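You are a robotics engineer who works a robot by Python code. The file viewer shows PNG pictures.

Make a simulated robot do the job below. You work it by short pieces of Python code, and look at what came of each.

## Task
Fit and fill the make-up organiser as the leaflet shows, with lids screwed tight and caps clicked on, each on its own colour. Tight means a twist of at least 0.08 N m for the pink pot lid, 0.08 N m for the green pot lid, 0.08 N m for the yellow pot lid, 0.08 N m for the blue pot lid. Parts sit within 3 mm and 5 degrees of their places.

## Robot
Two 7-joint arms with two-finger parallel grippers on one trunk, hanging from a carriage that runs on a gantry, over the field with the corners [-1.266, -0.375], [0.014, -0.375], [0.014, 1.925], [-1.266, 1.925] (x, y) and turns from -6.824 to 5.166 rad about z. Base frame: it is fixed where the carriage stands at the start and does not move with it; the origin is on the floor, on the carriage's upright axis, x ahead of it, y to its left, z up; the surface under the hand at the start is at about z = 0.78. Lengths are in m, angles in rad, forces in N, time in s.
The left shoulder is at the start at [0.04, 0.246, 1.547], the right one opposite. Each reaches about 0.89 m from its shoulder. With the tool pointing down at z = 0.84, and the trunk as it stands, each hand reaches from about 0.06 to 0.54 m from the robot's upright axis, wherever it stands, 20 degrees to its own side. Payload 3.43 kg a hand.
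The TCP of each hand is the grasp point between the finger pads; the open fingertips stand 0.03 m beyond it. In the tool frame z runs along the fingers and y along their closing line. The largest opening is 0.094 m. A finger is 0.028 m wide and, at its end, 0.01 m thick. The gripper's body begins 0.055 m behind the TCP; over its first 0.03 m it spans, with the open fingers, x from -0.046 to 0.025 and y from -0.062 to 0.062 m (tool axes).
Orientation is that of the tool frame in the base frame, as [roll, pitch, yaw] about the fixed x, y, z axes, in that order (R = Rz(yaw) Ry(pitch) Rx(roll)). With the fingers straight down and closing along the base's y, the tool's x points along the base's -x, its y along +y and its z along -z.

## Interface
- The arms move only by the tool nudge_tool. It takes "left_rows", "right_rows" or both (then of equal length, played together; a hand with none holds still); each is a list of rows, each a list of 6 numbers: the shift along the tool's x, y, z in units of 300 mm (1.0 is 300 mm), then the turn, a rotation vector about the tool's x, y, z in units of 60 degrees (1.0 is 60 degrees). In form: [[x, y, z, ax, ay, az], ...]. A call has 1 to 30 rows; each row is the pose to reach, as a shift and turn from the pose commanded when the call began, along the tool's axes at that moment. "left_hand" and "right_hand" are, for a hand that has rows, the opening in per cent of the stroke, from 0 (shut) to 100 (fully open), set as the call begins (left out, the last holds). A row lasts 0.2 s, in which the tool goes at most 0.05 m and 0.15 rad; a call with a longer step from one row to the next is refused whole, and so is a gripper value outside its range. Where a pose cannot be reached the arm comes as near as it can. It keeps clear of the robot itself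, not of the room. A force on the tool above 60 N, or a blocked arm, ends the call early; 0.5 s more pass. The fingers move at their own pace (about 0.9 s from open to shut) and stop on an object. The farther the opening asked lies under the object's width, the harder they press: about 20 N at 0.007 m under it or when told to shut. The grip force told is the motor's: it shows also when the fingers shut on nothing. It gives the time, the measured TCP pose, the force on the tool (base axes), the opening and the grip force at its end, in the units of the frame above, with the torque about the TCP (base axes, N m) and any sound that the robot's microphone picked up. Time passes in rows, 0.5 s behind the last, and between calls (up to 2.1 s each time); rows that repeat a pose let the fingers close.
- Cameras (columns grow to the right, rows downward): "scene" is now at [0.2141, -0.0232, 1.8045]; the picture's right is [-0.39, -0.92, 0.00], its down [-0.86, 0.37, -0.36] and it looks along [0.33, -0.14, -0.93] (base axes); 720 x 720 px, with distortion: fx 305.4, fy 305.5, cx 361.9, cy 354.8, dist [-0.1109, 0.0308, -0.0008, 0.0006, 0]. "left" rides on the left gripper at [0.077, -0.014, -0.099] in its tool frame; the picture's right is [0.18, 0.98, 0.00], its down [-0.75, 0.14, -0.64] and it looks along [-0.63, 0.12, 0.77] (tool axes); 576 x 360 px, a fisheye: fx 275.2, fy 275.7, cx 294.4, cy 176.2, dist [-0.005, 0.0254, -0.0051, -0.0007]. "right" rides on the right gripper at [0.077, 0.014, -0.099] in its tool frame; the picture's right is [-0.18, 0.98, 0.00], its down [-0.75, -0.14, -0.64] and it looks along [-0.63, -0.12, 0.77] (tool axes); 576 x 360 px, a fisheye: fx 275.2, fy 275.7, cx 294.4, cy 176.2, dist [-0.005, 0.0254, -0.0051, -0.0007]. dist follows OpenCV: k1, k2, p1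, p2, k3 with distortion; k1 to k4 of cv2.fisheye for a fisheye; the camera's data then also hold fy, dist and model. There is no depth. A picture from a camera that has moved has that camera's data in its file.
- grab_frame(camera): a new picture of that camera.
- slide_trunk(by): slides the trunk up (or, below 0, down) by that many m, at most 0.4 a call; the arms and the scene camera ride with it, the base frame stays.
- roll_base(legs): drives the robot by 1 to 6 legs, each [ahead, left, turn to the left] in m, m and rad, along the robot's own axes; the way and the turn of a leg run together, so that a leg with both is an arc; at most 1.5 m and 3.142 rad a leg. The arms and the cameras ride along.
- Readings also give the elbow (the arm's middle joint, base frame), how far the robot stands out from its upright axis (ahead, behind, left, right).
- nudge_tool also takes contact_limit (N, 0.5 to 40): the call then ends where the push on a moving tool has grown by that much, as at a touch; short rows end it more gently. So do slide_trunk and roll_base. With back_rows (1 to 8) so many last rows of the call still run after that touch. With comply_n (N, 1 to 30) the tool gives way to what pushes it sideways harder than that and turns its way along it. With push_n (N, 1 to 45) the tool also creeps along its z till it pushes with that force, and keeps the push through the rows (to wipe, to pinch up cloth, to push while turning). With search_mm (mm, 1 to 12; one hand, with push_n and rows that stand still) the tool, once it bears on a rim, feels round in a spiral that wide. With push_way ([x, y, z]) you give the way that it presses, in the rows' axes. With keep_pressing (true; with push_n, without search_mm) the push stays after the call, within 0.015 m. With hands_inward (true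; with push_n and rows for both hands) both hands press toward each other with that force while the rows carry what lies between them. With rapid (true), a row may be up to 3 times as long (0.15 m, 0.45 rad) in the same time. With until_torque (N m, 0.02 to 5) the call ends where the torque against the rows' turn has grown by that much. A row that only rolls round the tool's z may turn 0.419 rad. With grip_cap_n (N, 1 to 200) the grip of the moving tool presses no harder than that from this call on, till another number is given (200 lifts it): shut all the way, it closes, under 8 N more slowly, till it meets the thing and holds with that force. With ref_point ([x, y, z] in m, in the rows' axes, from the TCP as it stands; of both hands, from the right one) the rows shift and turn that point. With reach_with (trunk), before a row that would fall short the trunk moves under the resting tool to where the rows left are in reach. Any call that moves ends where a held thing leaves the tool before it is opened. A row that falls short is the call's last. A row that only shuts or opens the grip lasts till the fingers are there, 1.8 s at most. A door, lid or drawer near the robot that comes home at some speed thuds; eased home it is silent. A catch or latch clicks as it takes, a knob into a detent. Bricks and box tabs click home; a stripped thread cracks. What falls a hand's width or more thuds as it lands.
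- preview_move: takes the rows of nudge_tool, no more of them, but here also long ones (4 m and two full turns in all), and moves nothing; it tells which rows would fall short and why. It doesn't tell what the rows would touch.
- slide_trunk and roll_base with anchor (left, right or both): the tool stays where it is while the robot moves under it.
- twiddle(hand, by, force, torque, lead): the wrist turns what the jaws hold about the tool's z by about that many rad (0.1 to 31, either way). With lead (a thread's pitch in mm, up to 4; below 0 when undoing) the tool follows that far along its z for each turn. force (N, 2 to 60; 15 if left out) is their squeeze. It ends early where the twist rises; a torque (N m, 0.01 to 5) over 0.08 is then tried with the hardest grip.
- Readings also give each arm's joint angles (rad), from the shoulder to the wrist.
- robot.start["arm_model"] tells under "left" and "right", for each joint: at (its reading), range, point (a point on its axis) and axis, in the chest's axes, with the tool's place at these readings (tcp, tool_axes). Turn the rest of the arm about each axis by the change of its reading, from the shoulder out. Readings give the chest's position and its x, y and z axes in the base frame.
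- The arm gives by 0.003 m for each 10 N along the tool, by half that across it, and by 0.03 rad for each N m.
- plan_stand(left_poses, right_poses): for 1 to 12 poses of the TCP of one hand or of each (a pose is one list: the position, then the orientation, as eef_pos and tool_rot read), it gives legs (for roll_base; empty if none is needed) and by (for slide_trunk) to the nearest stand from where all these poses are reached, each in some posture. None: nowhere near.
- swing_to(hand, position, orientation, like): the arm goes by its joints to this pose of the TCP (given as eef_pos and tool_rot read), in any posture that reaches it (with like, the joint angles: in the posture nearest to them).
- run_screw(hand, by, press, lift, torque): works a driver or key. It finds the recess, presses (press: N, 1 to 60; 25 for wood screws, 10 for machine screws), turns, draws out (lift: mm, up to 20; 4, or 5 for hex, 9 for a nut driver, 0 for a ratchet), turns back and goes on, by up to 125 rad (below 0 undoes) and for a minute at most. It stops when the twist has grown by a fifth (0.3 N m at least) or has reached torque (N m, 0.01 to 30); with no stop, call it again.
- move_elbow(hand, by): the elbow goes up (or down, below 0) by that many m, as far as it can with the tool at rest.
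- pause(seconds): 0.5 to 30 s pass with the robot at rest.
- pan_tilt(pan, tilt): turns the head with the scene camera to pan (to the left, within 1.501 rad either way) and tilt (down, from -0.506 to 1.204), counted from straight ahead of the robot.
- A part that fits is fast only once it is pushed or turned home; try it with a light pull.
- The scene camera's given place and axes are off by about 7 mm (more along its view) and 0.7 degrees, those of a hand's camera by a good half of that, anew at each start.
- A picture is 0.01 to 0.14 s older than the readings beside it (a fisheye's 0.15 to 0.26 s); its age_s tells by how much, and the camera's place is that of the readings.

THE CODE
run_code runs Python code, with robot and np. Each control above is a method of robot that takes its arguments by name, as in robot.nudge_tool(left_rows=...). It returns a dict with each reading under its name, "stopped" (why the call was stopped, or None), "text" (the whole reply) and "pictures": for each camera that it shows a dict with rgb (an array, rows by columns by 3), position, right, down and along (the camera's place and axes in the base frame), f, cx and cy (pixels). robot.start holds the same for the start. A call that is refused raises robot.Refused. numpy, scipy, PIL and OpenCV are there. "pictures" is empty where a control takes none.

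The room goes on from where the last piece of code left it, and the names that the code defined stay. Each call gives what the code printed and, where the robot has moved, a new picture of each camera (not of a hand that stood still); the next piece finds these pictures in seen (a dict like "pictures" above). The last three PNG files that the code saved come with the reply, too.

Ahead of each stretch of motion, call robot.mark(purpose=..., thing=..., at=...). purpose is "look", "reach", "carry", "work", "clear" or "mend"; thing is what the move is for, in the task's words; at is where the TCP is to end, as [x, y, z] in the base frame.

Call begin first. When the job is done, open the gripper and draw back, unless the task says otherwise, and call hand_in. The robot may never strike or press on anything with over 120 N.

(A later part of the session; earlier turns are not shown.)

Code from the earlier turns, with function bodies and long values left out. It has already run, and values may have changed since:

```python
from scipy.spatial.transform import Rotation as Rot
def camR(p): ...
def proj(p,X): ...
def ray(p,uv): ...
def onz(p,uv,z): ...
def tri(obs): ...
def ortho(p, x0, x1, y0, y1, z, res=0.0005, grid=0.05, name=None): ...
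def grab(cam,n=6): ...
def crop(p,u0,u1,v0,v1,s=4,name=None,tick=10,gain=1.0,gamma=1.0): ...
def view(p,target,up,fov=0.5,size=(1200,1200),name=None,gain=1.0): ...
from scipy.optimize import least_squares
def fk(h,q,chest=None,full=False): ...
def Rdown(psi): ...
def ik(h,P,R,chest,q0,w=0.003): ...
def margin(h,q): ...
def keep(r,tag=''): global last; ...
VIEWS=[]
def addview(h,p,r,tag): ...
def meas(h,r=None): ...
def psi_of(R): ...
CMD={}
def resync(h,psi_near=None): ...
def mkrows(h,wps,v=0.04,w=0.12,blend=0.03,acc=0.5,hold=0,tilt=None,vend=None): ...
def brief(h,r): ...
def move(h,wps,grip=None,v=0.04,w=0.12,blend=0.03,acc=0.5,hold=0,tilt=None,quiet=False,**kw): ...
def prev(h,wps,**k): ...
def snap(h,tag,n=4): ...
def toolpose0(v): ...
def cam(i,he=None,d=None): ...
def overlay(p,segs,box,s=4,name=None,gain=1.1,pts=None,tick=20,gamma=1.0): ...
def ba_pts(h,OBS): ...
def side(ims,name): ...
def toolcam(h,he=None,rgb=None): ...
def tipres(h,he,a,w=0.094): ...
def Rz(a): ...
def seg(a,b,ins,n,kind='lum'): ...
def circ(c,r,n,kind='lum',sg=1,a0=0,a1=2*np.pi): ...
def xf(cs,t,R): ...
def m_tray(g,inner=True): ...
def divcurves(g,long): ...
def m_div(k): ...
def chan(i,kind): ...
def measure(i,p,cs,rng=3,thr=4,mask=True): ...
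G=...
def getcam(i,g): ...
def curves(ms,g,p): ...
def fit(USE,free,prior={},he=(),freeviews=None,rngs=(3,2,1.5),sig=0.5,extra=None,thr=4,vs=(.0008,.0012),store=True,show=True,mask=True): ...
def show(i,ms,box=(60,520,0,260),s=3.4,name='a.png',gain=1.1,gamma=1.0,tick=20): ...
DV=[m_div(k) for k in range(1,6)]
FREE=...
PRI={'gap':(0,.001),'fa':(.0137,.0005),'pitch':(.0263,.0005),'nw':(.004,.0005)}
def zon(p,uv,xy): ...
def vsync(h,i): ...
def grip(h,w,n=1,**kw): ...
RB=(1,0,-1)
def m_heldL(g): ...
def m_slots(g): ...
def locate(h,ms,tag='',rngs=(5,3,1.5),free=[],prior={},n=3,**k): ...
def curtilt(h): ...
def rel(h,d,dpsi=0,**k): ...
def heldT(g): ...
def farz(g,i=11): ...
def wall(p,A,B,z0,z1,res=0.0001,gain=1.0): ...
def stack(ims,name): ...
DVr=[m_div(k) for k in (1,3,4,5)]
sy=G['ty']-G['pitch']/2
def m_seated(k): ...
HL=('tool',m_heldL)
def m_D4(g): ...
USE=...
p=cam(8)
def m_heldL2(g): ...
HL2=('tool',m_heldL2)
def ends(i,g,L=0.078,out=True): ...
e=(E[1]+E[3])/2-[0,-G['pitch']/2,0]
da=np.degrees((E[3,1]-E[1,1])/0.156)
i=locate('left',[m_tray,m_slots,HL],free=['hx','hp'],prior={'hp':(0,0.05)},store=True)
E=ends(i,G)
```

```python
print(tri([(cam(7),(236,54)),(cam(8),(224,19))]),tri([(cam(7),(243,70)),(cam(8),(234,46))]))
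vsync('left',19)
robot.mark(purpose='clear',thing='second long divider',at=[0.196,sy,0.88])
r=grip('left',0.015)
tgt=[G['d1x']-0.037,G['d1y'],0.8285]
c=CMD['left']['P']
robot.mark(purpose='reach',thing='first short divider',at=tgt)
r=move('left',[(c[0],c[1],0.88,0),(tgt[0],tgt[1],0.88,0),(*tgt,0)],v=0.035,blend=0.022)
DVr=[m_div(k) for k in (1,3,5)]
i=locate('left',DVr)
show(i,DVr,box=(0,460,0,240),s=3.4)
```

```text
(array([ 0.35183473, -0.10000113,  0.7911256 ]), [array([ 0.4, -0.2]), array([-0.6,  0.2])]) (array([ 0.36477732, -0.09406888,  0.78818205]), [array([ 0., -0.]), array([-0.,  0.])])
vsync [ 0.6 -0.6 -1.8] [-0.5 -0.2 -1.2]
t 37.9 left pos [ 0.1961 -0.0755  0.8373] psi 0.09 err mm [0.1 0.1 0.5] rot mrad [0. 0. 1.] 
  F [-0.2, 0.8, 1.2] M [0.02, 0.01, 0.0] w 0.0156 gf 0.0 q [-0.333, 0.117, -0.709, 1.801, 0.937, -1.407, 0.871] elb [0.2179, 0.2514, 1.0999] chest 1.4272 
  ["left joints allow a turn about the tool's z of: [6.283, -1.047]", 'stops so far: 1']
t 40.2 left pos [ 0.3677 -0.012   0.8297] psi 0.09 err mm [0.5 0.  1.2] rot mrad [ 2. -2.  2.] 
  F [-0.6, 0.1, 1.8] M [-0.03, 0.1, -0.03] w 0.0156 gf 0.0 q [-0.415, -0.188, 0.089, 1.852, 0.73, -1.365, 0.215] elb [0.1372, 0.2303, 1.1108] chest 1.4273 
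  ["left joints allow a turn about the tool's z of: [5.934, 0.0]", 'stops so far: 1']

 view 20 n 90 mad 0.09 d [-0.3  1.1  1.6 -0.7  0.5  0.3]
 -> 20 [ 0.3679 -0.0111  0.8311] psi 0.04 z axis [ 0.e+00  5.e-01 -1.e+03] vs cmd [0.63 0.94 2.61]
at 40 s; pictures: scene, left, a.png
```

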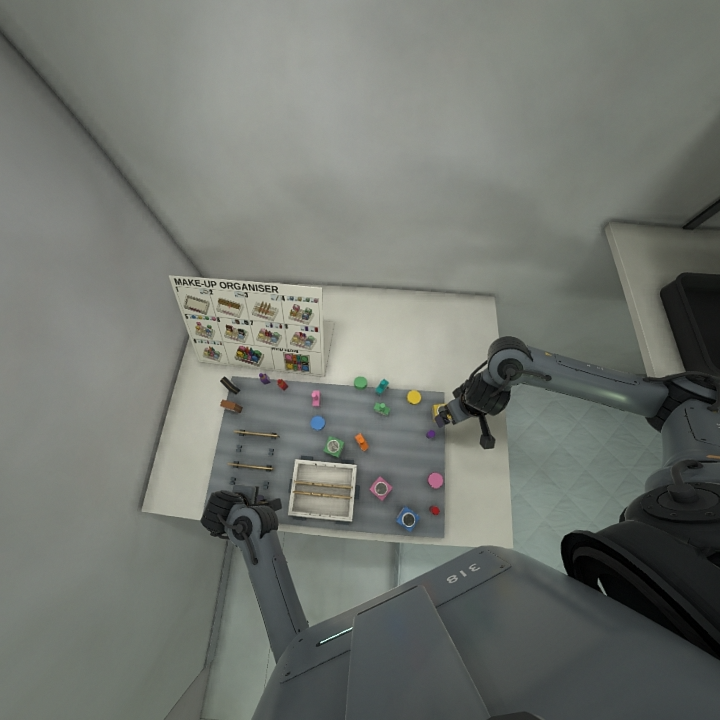

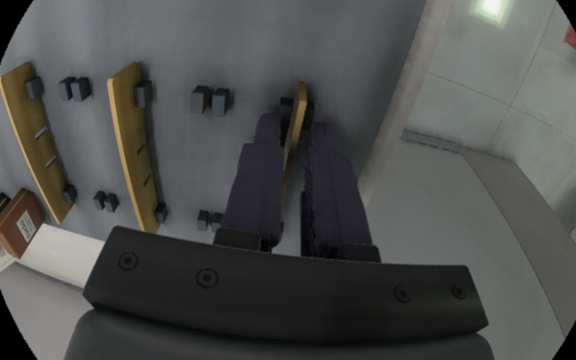

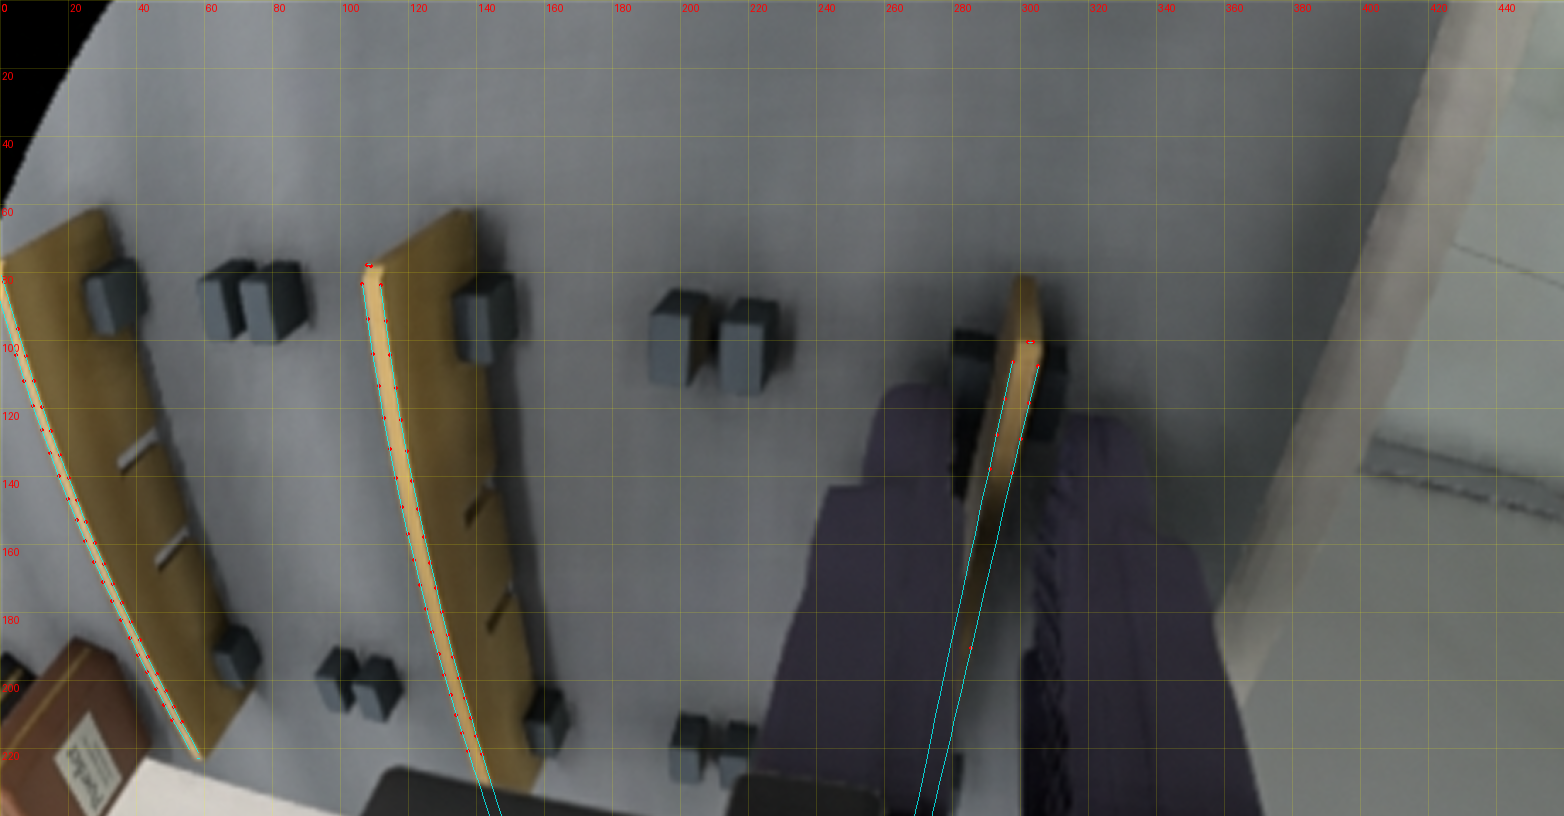

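```python
def intool(i,k):
    p=cam(i); return p['R'].T@(np.array([G['d%dx'%k],G['d%dy'%k],G['dz']])-p['P'])
t=intool(20,1); print(t*1e3)
G.update(hx=t[0],hz=t[2],hy=0,ha=0,hp=0)
def m_heldS(g):
    L=g['Ls']/2;H=g['H']
    cs=[seg([L-.011,.0015,0],[L-.001,.0015,0],[0,-1,0],6,RB),seg([L-.014,-.0015,H],[L-.001,-.0015,H],[0,1,0],6,RB),
        seg([L,.0015,0.003],[L,.0015,H-.003],[0,-1,0],5,RB),
        seg([L,-.0006,0],[L,.0006,0],[-1,0,0],3,'wood'),seg([L,-.0006,H],[L,.0006,H],[-1,0,0],3,RB)]
    return xf(cs,*heldT(g))
HS=('tool',m_heldS)
r=grip('left',0.0)
vsync('left',20)
def carry_short(k):
    x0,y0=CMD['left']['P'][:2]; X=G['tx']+k*G['pitch']; Y=G['ty']-G['hx']; Z=G['tz']+0.007+0.002+G['H']+G['hz']
    robot.mark(purpose='carry',thing='short divider',at=[X,Y,Z-0.03])
    return move('left',[(x0,y0,0.872,0),(x0-0.01,y0,0.897,-3),(X,Y,0.897,-90),(X,Y,Z,-90)],v=0.035,w=0.14,blend=[0.01,0.015,0.012])
r=carry_short(-1)
i=locate('left',[m_tray,m_slots]); E=ends(i,G,0.065)
show(i,[m_tray,m_slots,HS,m_seated(1),m_seated(2)],box=(100,430,0,240),s=4.8)
```

```text
[-36.36755179  -0.97517016  17.09110057]
t 40.7 left pos [ 0.3679 -0.0125  0.83  ] psi -0.03 err mm [ 0.7 -0.5  1.5] rot mrad [ 2. -2. -1.] 
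  F [0.4, -1.0, 0.6] M [-0.02, 0.0, 0.0] w 0.0026 gf 19.4 q [-0.415, -0.188, 0.089, 1.852, 0.73, -1.365, 0.215] elb [0.1399, 0.2302, 1.1128] chest 1.4272 
  ["left joints allow a turn about the tool's z of: [5.934, 0.0]", 'stops so far: 1']
vsync [0.6 0.9 2.6] [ 0.5 -0.   0.7]
t 44.4 left pos [ 0.1684 -0.0279  0.866 ] psi -89.87 err mm [-0.4 -1.7 -2.9] rot mrad [-5. -3.  2.] 
  F [0.3, 0.0, -1.1] M [0.02, -0.03, 0.0] w 0.0026 gf 20.0 q [-0.368, 0.405, -0.857, 2.021, 0.374, -1.471, 0.079] elb [0.2976, 0.3023, 1.1213] chest 1.4272 
  ["left joints allow a turn about the tool's z of: [4.712, -3.84]", 'stops so far: 1']

 view 21 n 156 mad 0.11 d [ 2.   1.9 -0.7 -0.2 -0.7 -1. ]
 -> 21 [ 0.17   -0.0258  0.8658] psi -89.94 z axis [    3.7    -5.3 -1000. ] vs cmd [ 1.21  0.35 -3.15]
 near top [-24.91  65.25  33.  ] bot [-24.81  65.11   5.7 ] | far top [-24.71 -64.75  33.69] bot [-24.61 -64.89   6.39]
at 44 s; pictures: scene, left, a.png
```

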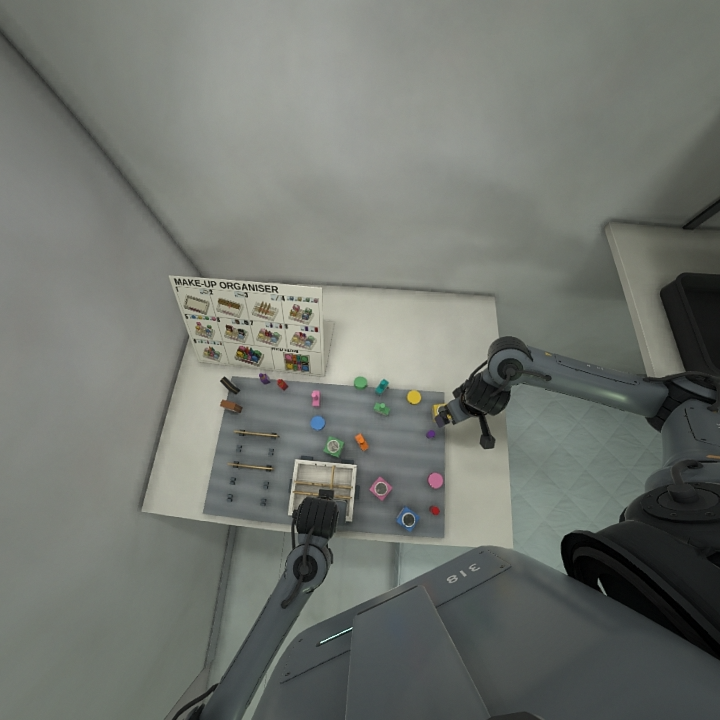

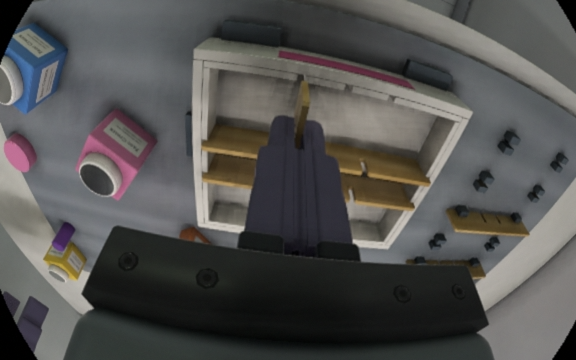

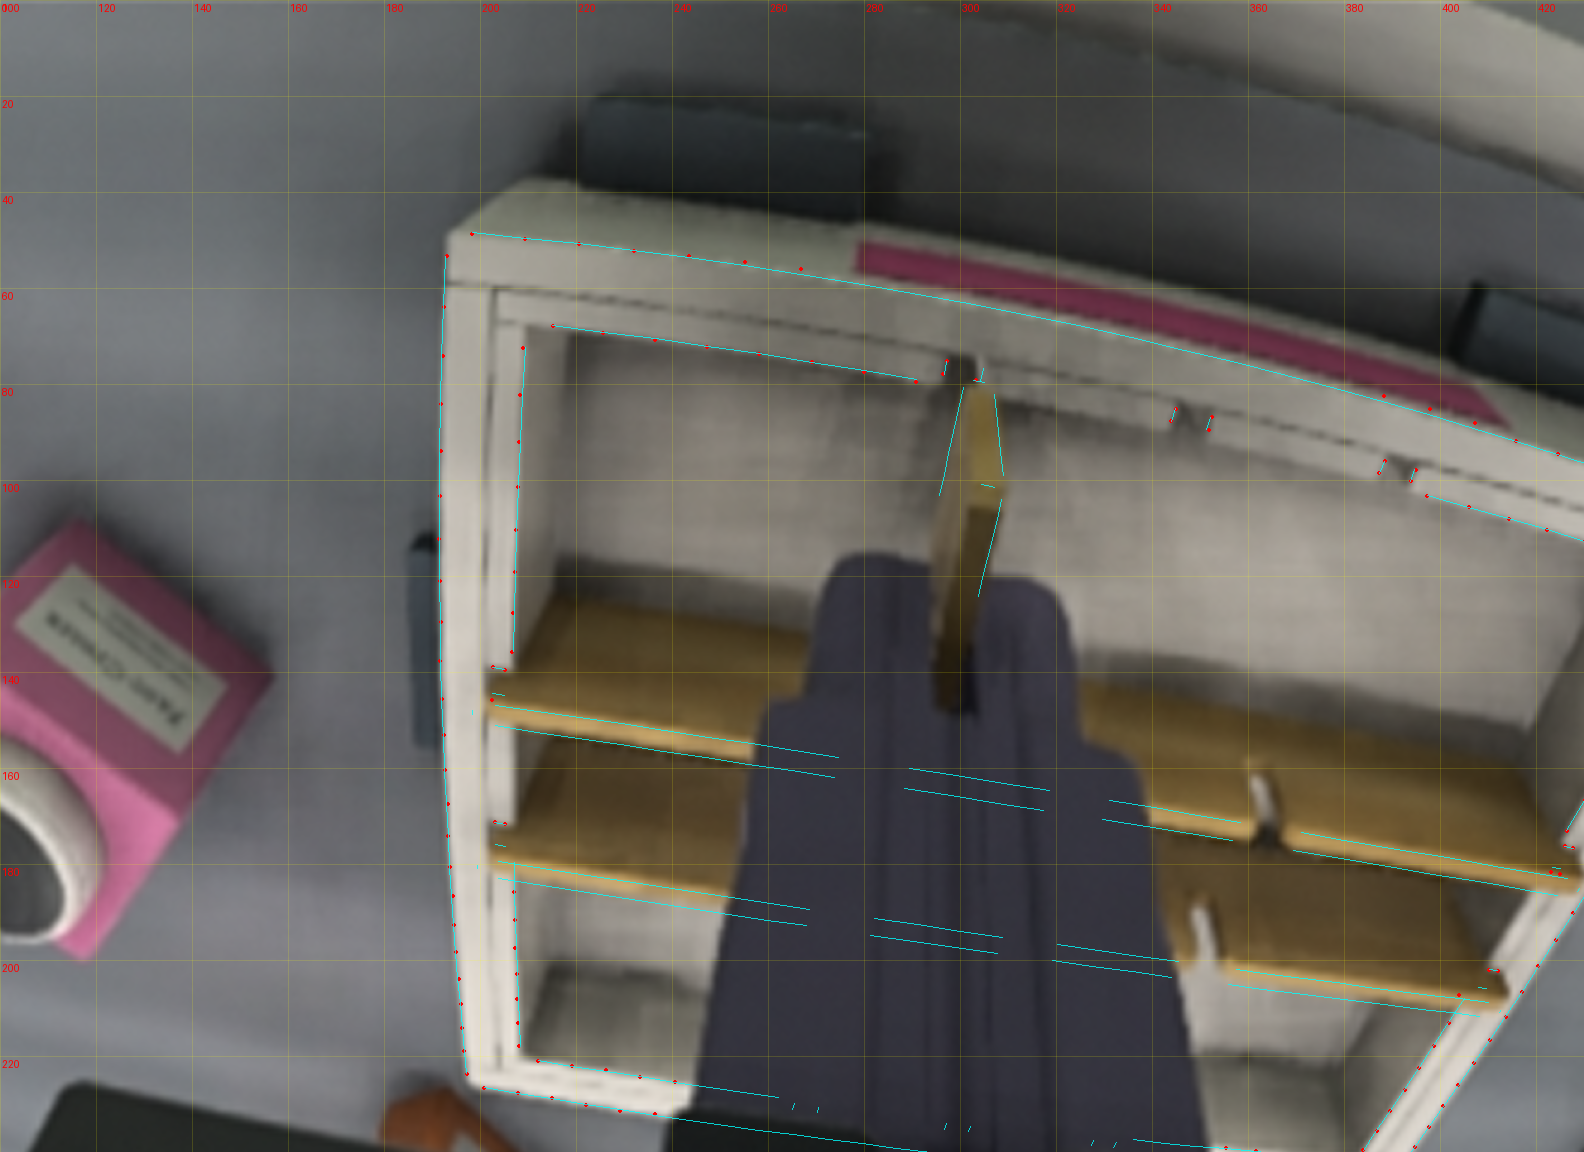

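```python
side([crop(VIEWS[20]['p'],270,340,60,160,s=11,gamma=0.7),show(21,[HS],box=(270,340,60,160),s=11,gamma=0.7,name=None,tick=10)],'a.png')
sc=grab('scene',6); crop(sc,280,370,445,535,s=12,name='b.png')
g=fit({21:[m_seated(1),m_seated(2)]},['l1x','l1y','l2x','l2y','lz'],{'lz':(0.8223,0.001)},freeviews=[],rngs=(2,1.5))
print((G['l1x']-G['tx'])*1e3,(G['l2x']-G['tx'])*1e3,(G['l1y']-G['ty'])*1e3,(G['l2y']-G['ty'])*1e3,(G['lz']-G['tz'])*1e3)
```

```text
l1x 194.56(0.55) l1y -49.11(0.72) l2x 195.92(0.92) l2y -74.57(0.90) lz 822.55(0.96)
 view 21 n 65 mad 0.09 d 
-0.387722422891118 0.9709374054436559 13.451918932059568 -12.014290440749434 7.033381854679166
at 44 s; pictures: a.png, b.png
```

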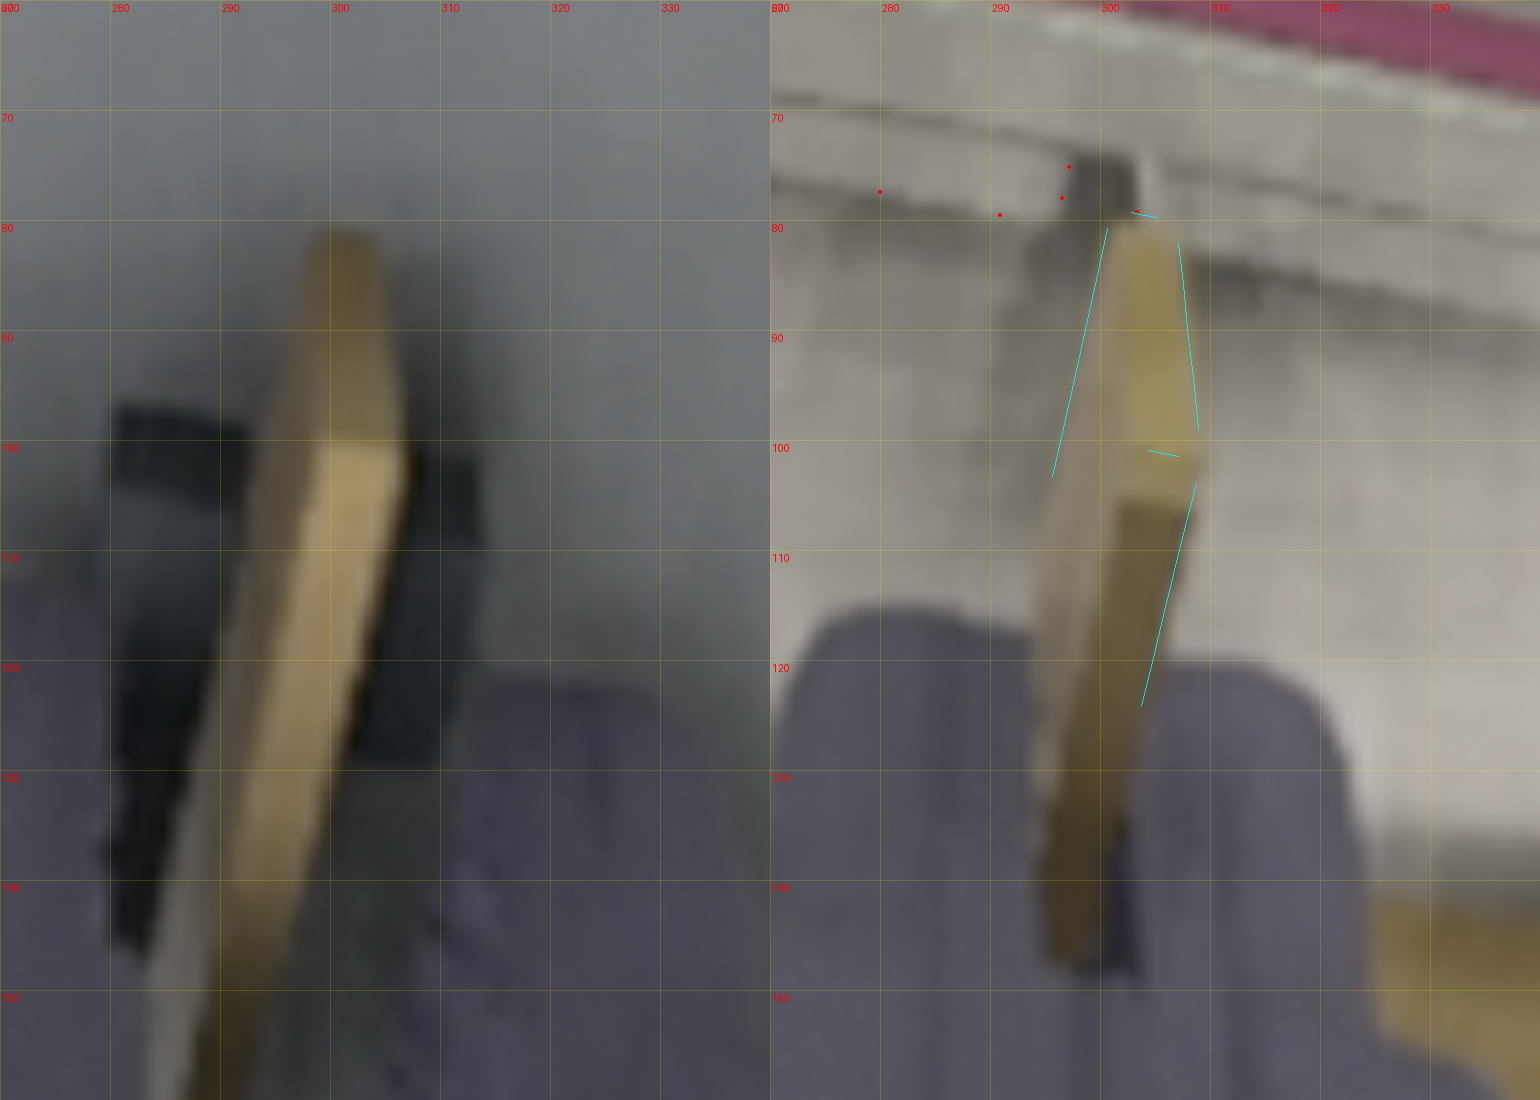

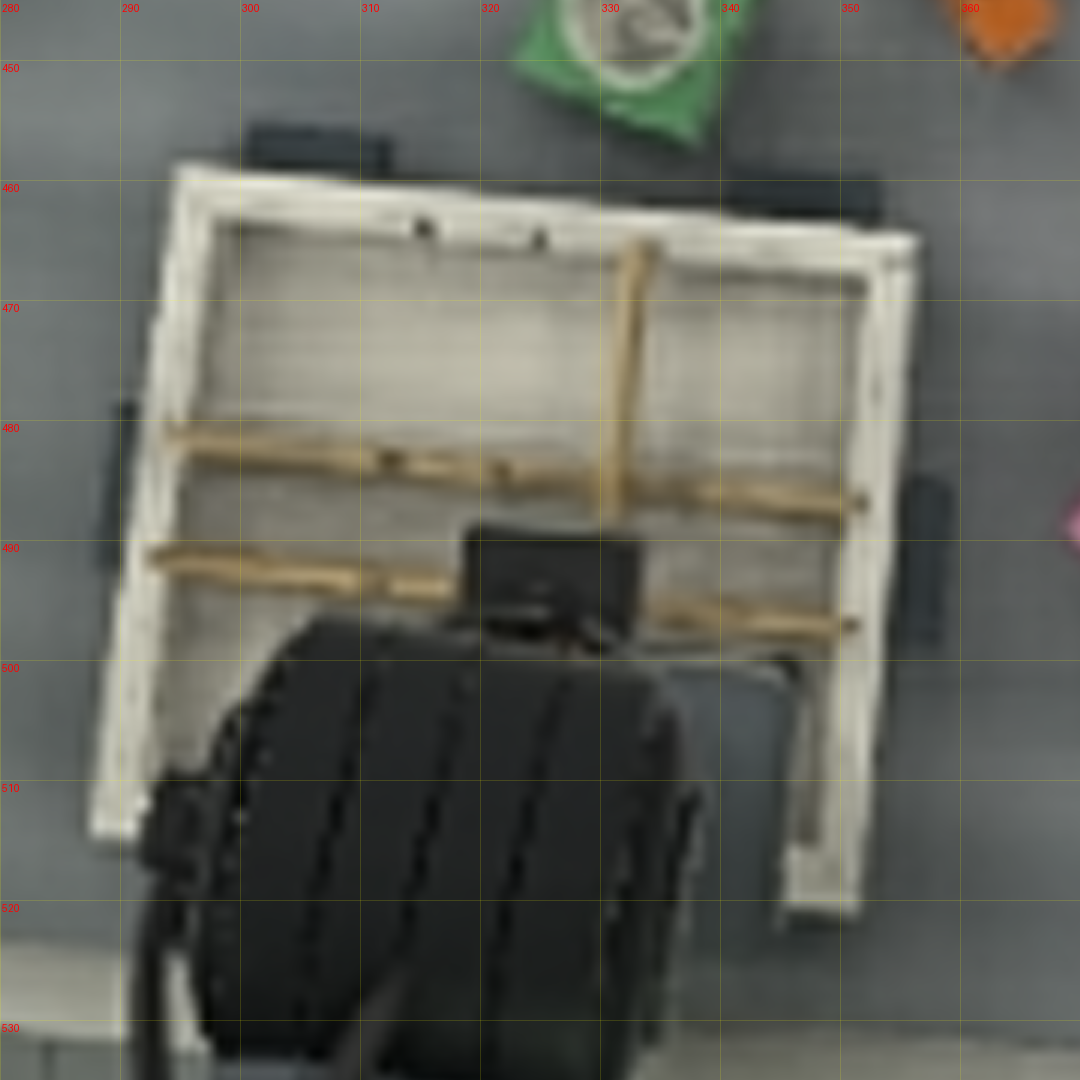

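```python
def solve_tilt(top,bot,t0,Hb,L=0.0649,zp=0.024,szp=0.004):
    tc=toolcam('left')
    def pose(x):
        Rr=Rot.from_euler('y',x[0]).as_matrix(); pv=np.array([x[2],0,x[1]]); return pv+Rr@(t0-pv),Rr
    def f(x):
        t,Rr=pose(x); uv=proj(tc,[t+Rr@[L,0,0],t+Rr@[L,0,Hb]])
        return [(uv[0,1]-top)/0.3,(uv[1,1]-bot)/0.4,(x[1]-zp)/szp,x[2]/0.005]
    s=least_squares(f,[0,zp,0],x_scale=[0.1,1e-3,1e-3]); print('tilt fit',np.round(s.x,4),np.round(s.fun,1)); return pose(s.x)[0],s.x[0]
tc=toolcam('left'); t20=intool(20,1)
for Hb in (0.023,0.024,0.025,0.026,0.0273): print(Hb,proj(tc,[t20+[0.0649,0,0],t20+[0.0649,0,Hb]]).round(1).tolist())
print(zon(cam(20),(136.5,61),(G['d3x']-G['Ls']/2,G['d3y']+.0015)),zon(cam(20),(29,60.5),(G['d5x']-G['Ls']/2,G['d5y']+.0015)))
t0=t20*[1,0,1]
t,hp=solve_tilt(105.3,80.7,t0,0.0245); G.update(hx=t[0],hz=t[2],hp=hp); E=ends(21,G,0.065)
p=cam(20); stack([wall(p,(G['d3x']-.075,G['d3y']+.0015),(G['d3x']+.075,G['d3y']+.0015),0.778,0.82,gain=1.6),wall(p,(G['d3x']-.075,G['d5y']+.0015),(G['d3x']+.075,G['d5y']+.0015),0.778,0.82,gain=1.6),wall(cam(21),(G['tx']-.075,G['ty']+.0146),(G['tx']+.075,G['ty']+.0146),0.79,0.83,gain=1.4)],'a.png')
```

```text
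0.023 [[303.5, 100.8], [302.3, 82.1]]
0.024 [[303.5, 100.8], [302.3, 81.4]]
0.025 [[303.5, 100.8], [302.2, 80.7]]
0.026 [[303.5, 100.8], [302.2, 80.1]]
0.0273 [[303.5, 100.8], [302.1, 79.2]]
(np.float64(0.789), array([0.1, 0.1])) (np.float64(0.7873), array([-0.4, -0.7]))
tilt fit [ 0.0865  0.0246 -0.0004] [-0.  -0.1  0.1 -0.1]
 near top [-24.92  64.51  35.48] bot [-24.82  66.72   8.27] | far top [-24.68 -65.06  24.94] bot [-24.58 -62.85  -2.27]
at 44 s; pictures: a.png
```

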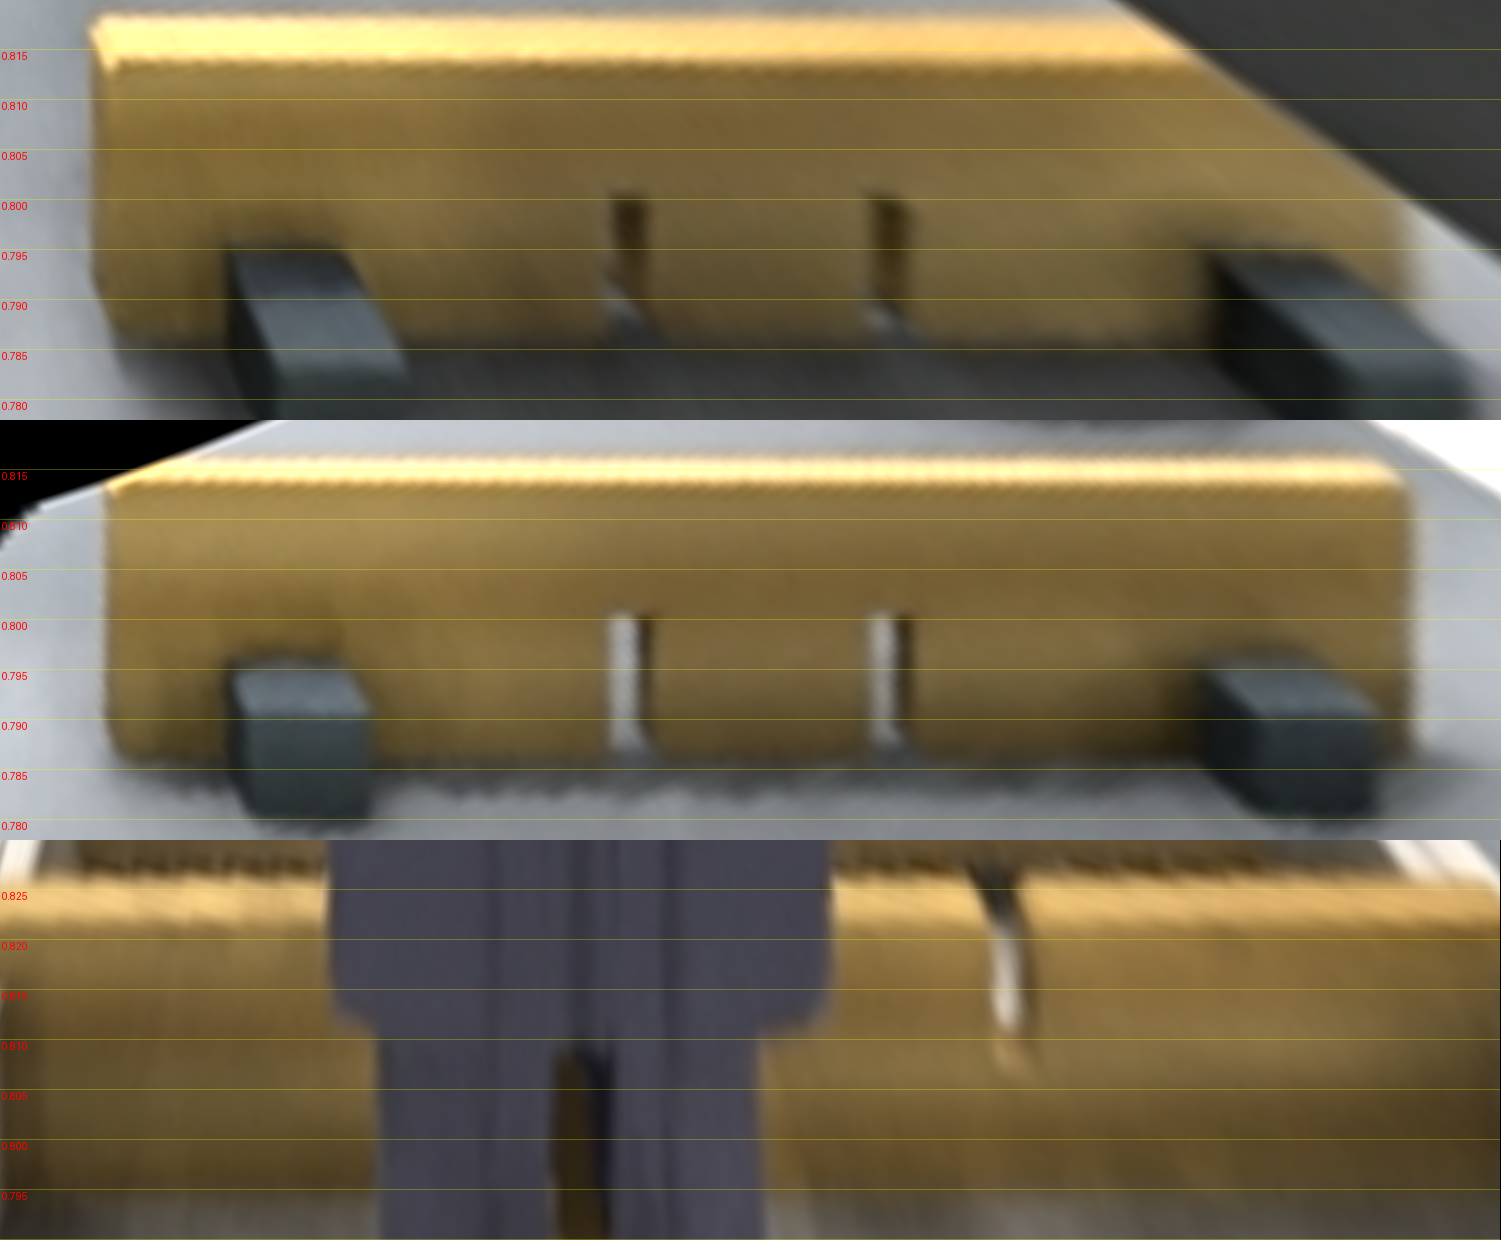

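```python
G['H']=0.028
def pose_for(center_bot,psi,til):
    t,Rh=heldT(G); Rt=Rot.from_rotvec(til).as_matrix()@Rdown(psi)
    return np.array(center_bot)-Rt@(t+Rh@[0,0,G['H']])
vsync('left',21)
til=[-0.08,0,0]; X=G['tx']-G['pitch']
Pt=pose_for([X,G['ty'],G['tz']+0.002],-90,til); print(Pt)
r=move('left',[(*Pt,-90)],v=0.003,tilt=til)
i=locate('left',[m_tray,m_slots]); E=ends(i,G,0.065)
show(i,[HS,m_slots],box=(270,340,60,160),s=11,gamma=0.7,tick=10)
```

```text
vsync [ 1.2  0.4 -3.1] [-5.3 -3.7  1.1]
[ 0.16883131 -0.02436274  0.8627328 ]
t 45.6 left pos [ 0.1669 -0.0268  0.8639] psi -90.27 err mm [-1.9 -2.4  1.2] rot mrad [-2. -3. -5.] 
  F [0.4, -0.8, 0.5] M [0.0, 0.03, 0.0] w 0.0026 gf 20.3 q [-0.386, 0.447, -0.883, 2.037, 0.389, -1.37, 0.094] elb [0.3071, 0.3113, 1.1262] chest 1.4272 
  ["left joints allow a turn about the tool's z of: [5.934, -2.443]", 'stops so far: 1']

 view 22 n 150 mad 0.11 d [ 0.1  2.9 -1.5 -0.3 -0.3 -0.4]
 -> 22 [ 0.1673 -0.0238  0.8633] psi -90.30 z axis [   2.4  -81.9 -996.6] vs cmd [-1.53  0.59  0.53]
 near top [-27.49  65.36  30.9 ] bot [-27.41  65.49   2.9 ] | far top [-28.09 -64.64  30.31] bot [-28.01 -64.51   2.31]
at 46 s; pictures: scene, left, a.png
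```

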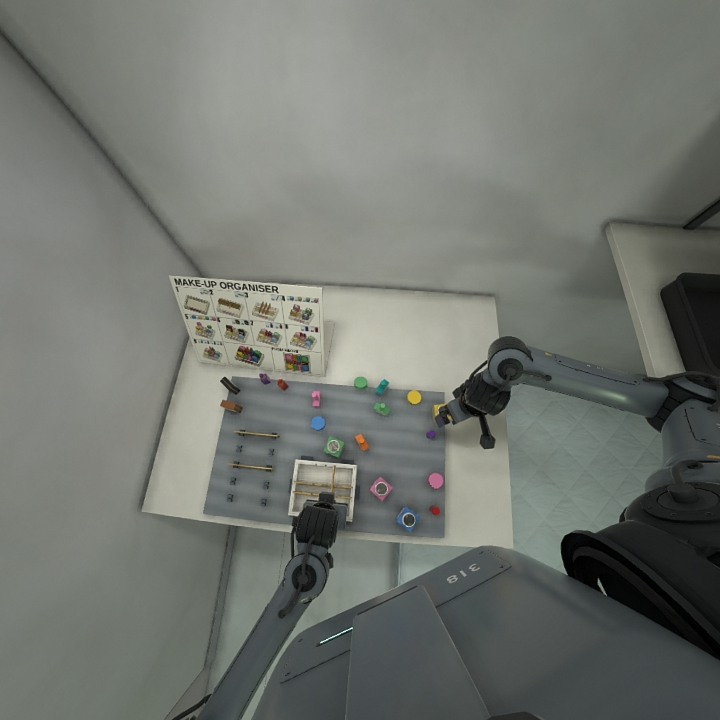

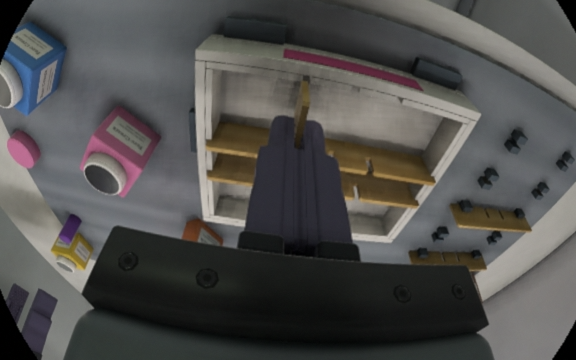

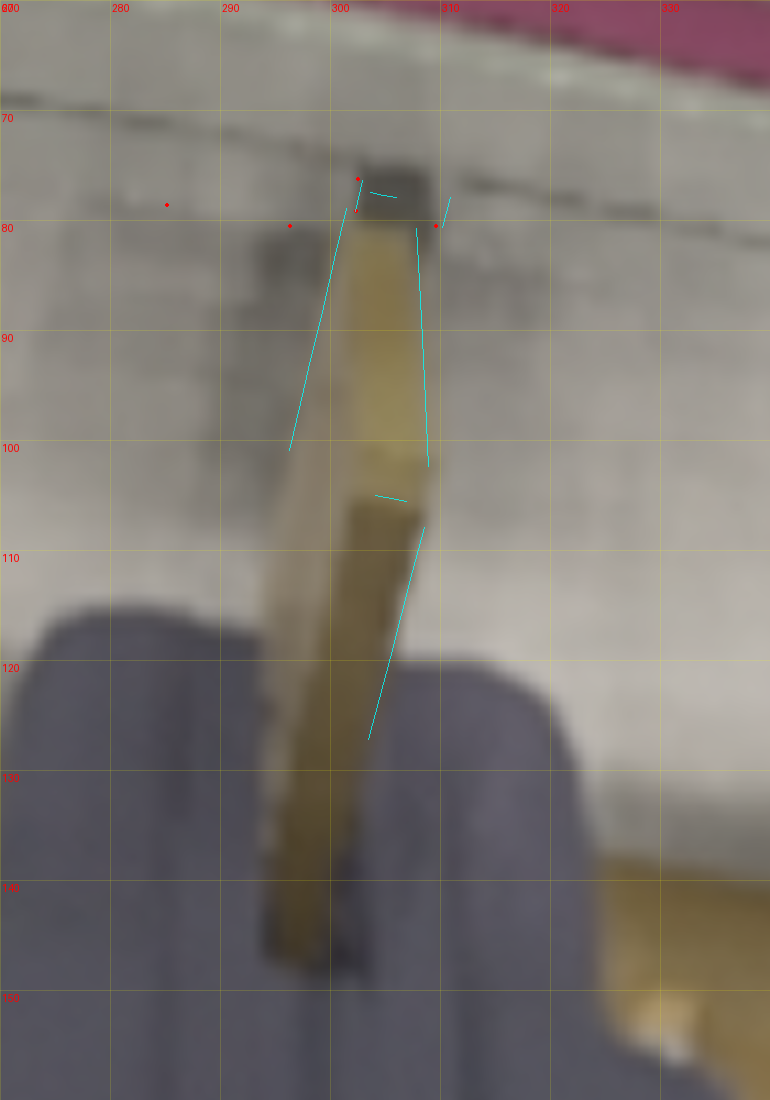

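```python
def align(i,L,tgt_xy,axis,zrim=0.001,gain=1.0,ygain=1.0):
    E=ends(i,G,L,out=False); c=(E[1]+E[3])/2; d=E[3]-E[1]
    want=0.0 if axis=='x' else -np.pi/2
    da=-(np.arctan2(d[1],d[0])-want)*ygain
    ctr=Rz(G['ta'])@c+[G['tx'],G['ty'],G['tz']]; arm=ctr-cam(i)['P']
    e=np.array([tgt_xy[0]-c[0],tgt_xy[1]-c[1],zrim-min(E[1,2],E[3,2])])-da*np.array([-arm[1],arm[0],0])
    print('correct mm',np.round(e*1e3,2),'deg %.2f'%np.degrees(da))
    return e*[gain,gain,1],np.degrees(da)
e,da=align(22,0.065,(-G['pitch'],0),'y',ygain=0.7)
r=rel('left',e,dpsi=da,v=0.003)
i=locate('left',[m_tray,m_slots]); E=ends(i,G,0.065)
```

```text
correct mm [ 1.47 -0.49 -1.31] deg 0.18
t 46.4 left pos [ 0.1677 -0.0259  0.8639] psi -90.27 err mm [-2.6 -1.1  2.5] rot mrad [-2. -3. -8.] 
  F [-0.7, -0.5, -0.3] M [0.03, 0.01, 0.0] w 0.0026 gf 19.5 q [-0.389, 0.442, -0.874, 2.033, 0.382, -1.368, 0.089] elb [0.3008, 0.3106, 1.1262] chest 1.4272 
  ["left joints allow a turn about the tool's z of: [5.934, -2.443]", 'stops so far: 1']

 view 23 n 146 mad 0.11 d [ 1.2  2.5 -1.9 -0.4 -0.3 -1.4]
 -> 23 [ 0.1686 -0.0239  0.8623] psi -90.30 z axis [   2.3  -81.2 -996.7] vs cmd [-1.7   0.97  0.87]
 near top [-26.19  65.26  29.94] bot [-26.12  65.41   1.94] | far top [-26.79 -64.73  29.27] bot [-26.72 -64.59   1.27]
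at 46 s; pictures: scene
```

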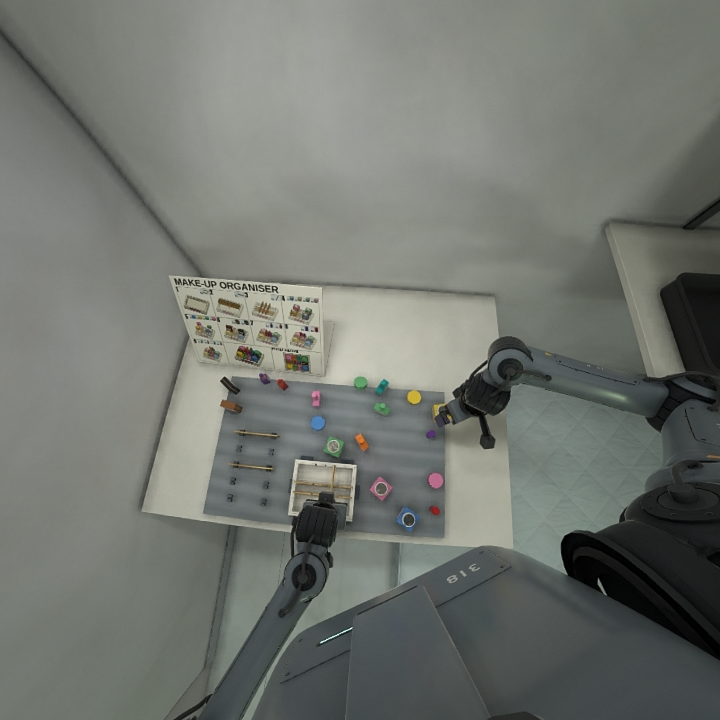

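```python
robot.mark(purpose='work',thing='first short divider into its slots',at=[X,-0.024,0.84])
r=rel('left',[[0.00035,-0.0002,-0.0005],[0.00035,-0.0003,-0.025]],dpsi=0.1,v=0.004,acc=0.25,blend=0.0004,contact_limit=2.5)
i=locate('left',[m_tray,m_slots]); E=ends(i,G,0.065)
show(i,[HS,m_slots],box=(270,340,60,160),s=11,gamma=0.7,tick=10)
```

```text
t 47.9 left pos [ 0.1678 -0.0263  0.8583] psi -89.87 err mm [-2.9 -1.2 21.9] rot mrad [ 0. -2. -3.] 
  F [-0.2, -0.1, 0.5] M [0.0, -0.03, -0.01] w 0.0026 gf 19.9 q [-0.396, 0.431, -0.86, 2.016, 0.379, -1.353, 0.089] elb [0.2981, 0.3167, 1.1265] chest 1.4272 
  ["left joints allow a turn about the tool's z of: [5.76, -2.269]", 'stops so far: 1', "stopped in row 5 (left hand): the force on the tool changed by as much as was asked; the commanded pose now lies on the row's line, as far along as the tool got"]

 view 24 n 153 mad 0.11 d [ 1.8  2.  -1.1 -1.6 -0.2  0.3]
 -> 24 [ 0.1694 -0.0249  0.8568] psi -89.80 z axis [   1.5  -80.7 -996.7] vs cmd [ 1.6   1.44 -1.5 ]
 near top [-25.65  64.29  24.46] bot [-25.62  64.45  -3.54] | far top [-25.12 -65.71  23.73] bot [-25.08 -65.55  -4.27]
at 48 s; pictures: scene, left, a.png
```

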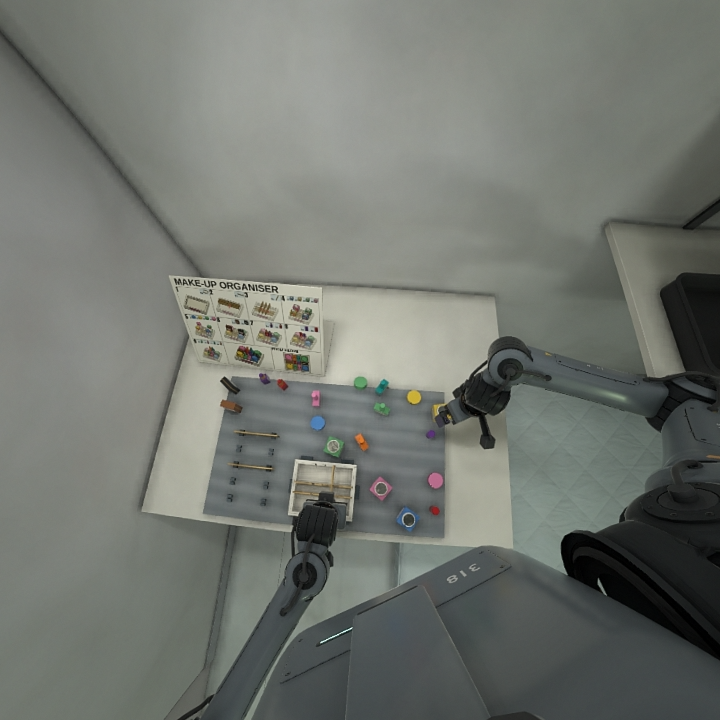

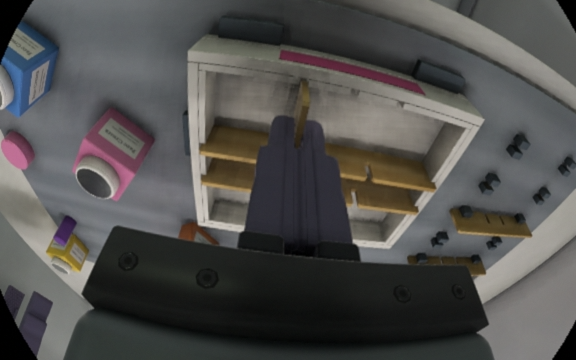

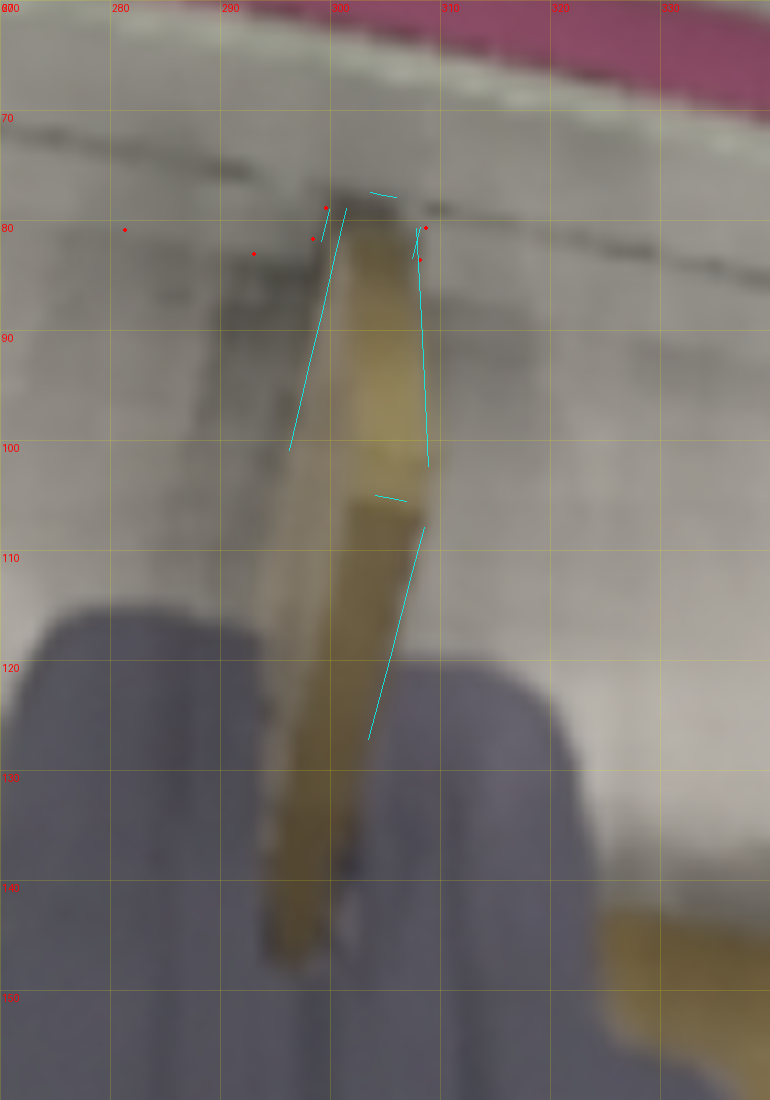

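```python
def here(h):
    P,R=meas(h); return P
r=rel('left',[[-0.0005,0.0004,-0.002],[-0.0005,0.0004,-0.021]],dpsi=-0.1,v=0.004,acc=0.4,blend=0.001,contact_limit=5)
i=locate('left',[m_tray,m_slots]); E=ends(i,G,0.065)
show(i,[HS,m_slots],box=(270,340,60,160),s=11,gamma=0.7,tick=10)
```

```text
t 49.6 left pos [ 0.1692 -0.0267  0.8486] psi -89.76 err mm [ 1.9 -0.8 11.3] rot mrad [-0.  2.  4.] 
  F [-0.4, -0.3, 0.4] M [0.01, 0.03, 0.0] w 0.0026 gf 19.9 q [-0.41, 0.412, -0.838, 1.988, 0.361, -1.328, 0.082] elb [0.2932, 0.3145, 1.1244] chest 1.4271 
  ["left joints allow a turn about the tool's z of: [5.76, -2.094]", 'stops so far: 1', "stopped in row 6 (left hand): the force on the tool changed by as much as was asked; the commanded pose now lies on the row's line, as far along as the tool got"]

 view 25 n 109 mad 0.14 d [ 1.4  0.6 -0.9  0.8 -0.9 -0.2]
 -> 25 [ 0.1693 -0.0259  0.8476] psi -89.72 z axis [   2.   -79.2 -996.9] vs cmd [ 0.11  0.81 -1.01]
 near top [-25.78  63.29  15.3 ] bot [-25.74  63.49 -12.7 ] | far top [-25.06 -66.71  14.36] bot [-25.01 -66.51 -13.64]
at 50 s; pictures: scene, left, a.png
```

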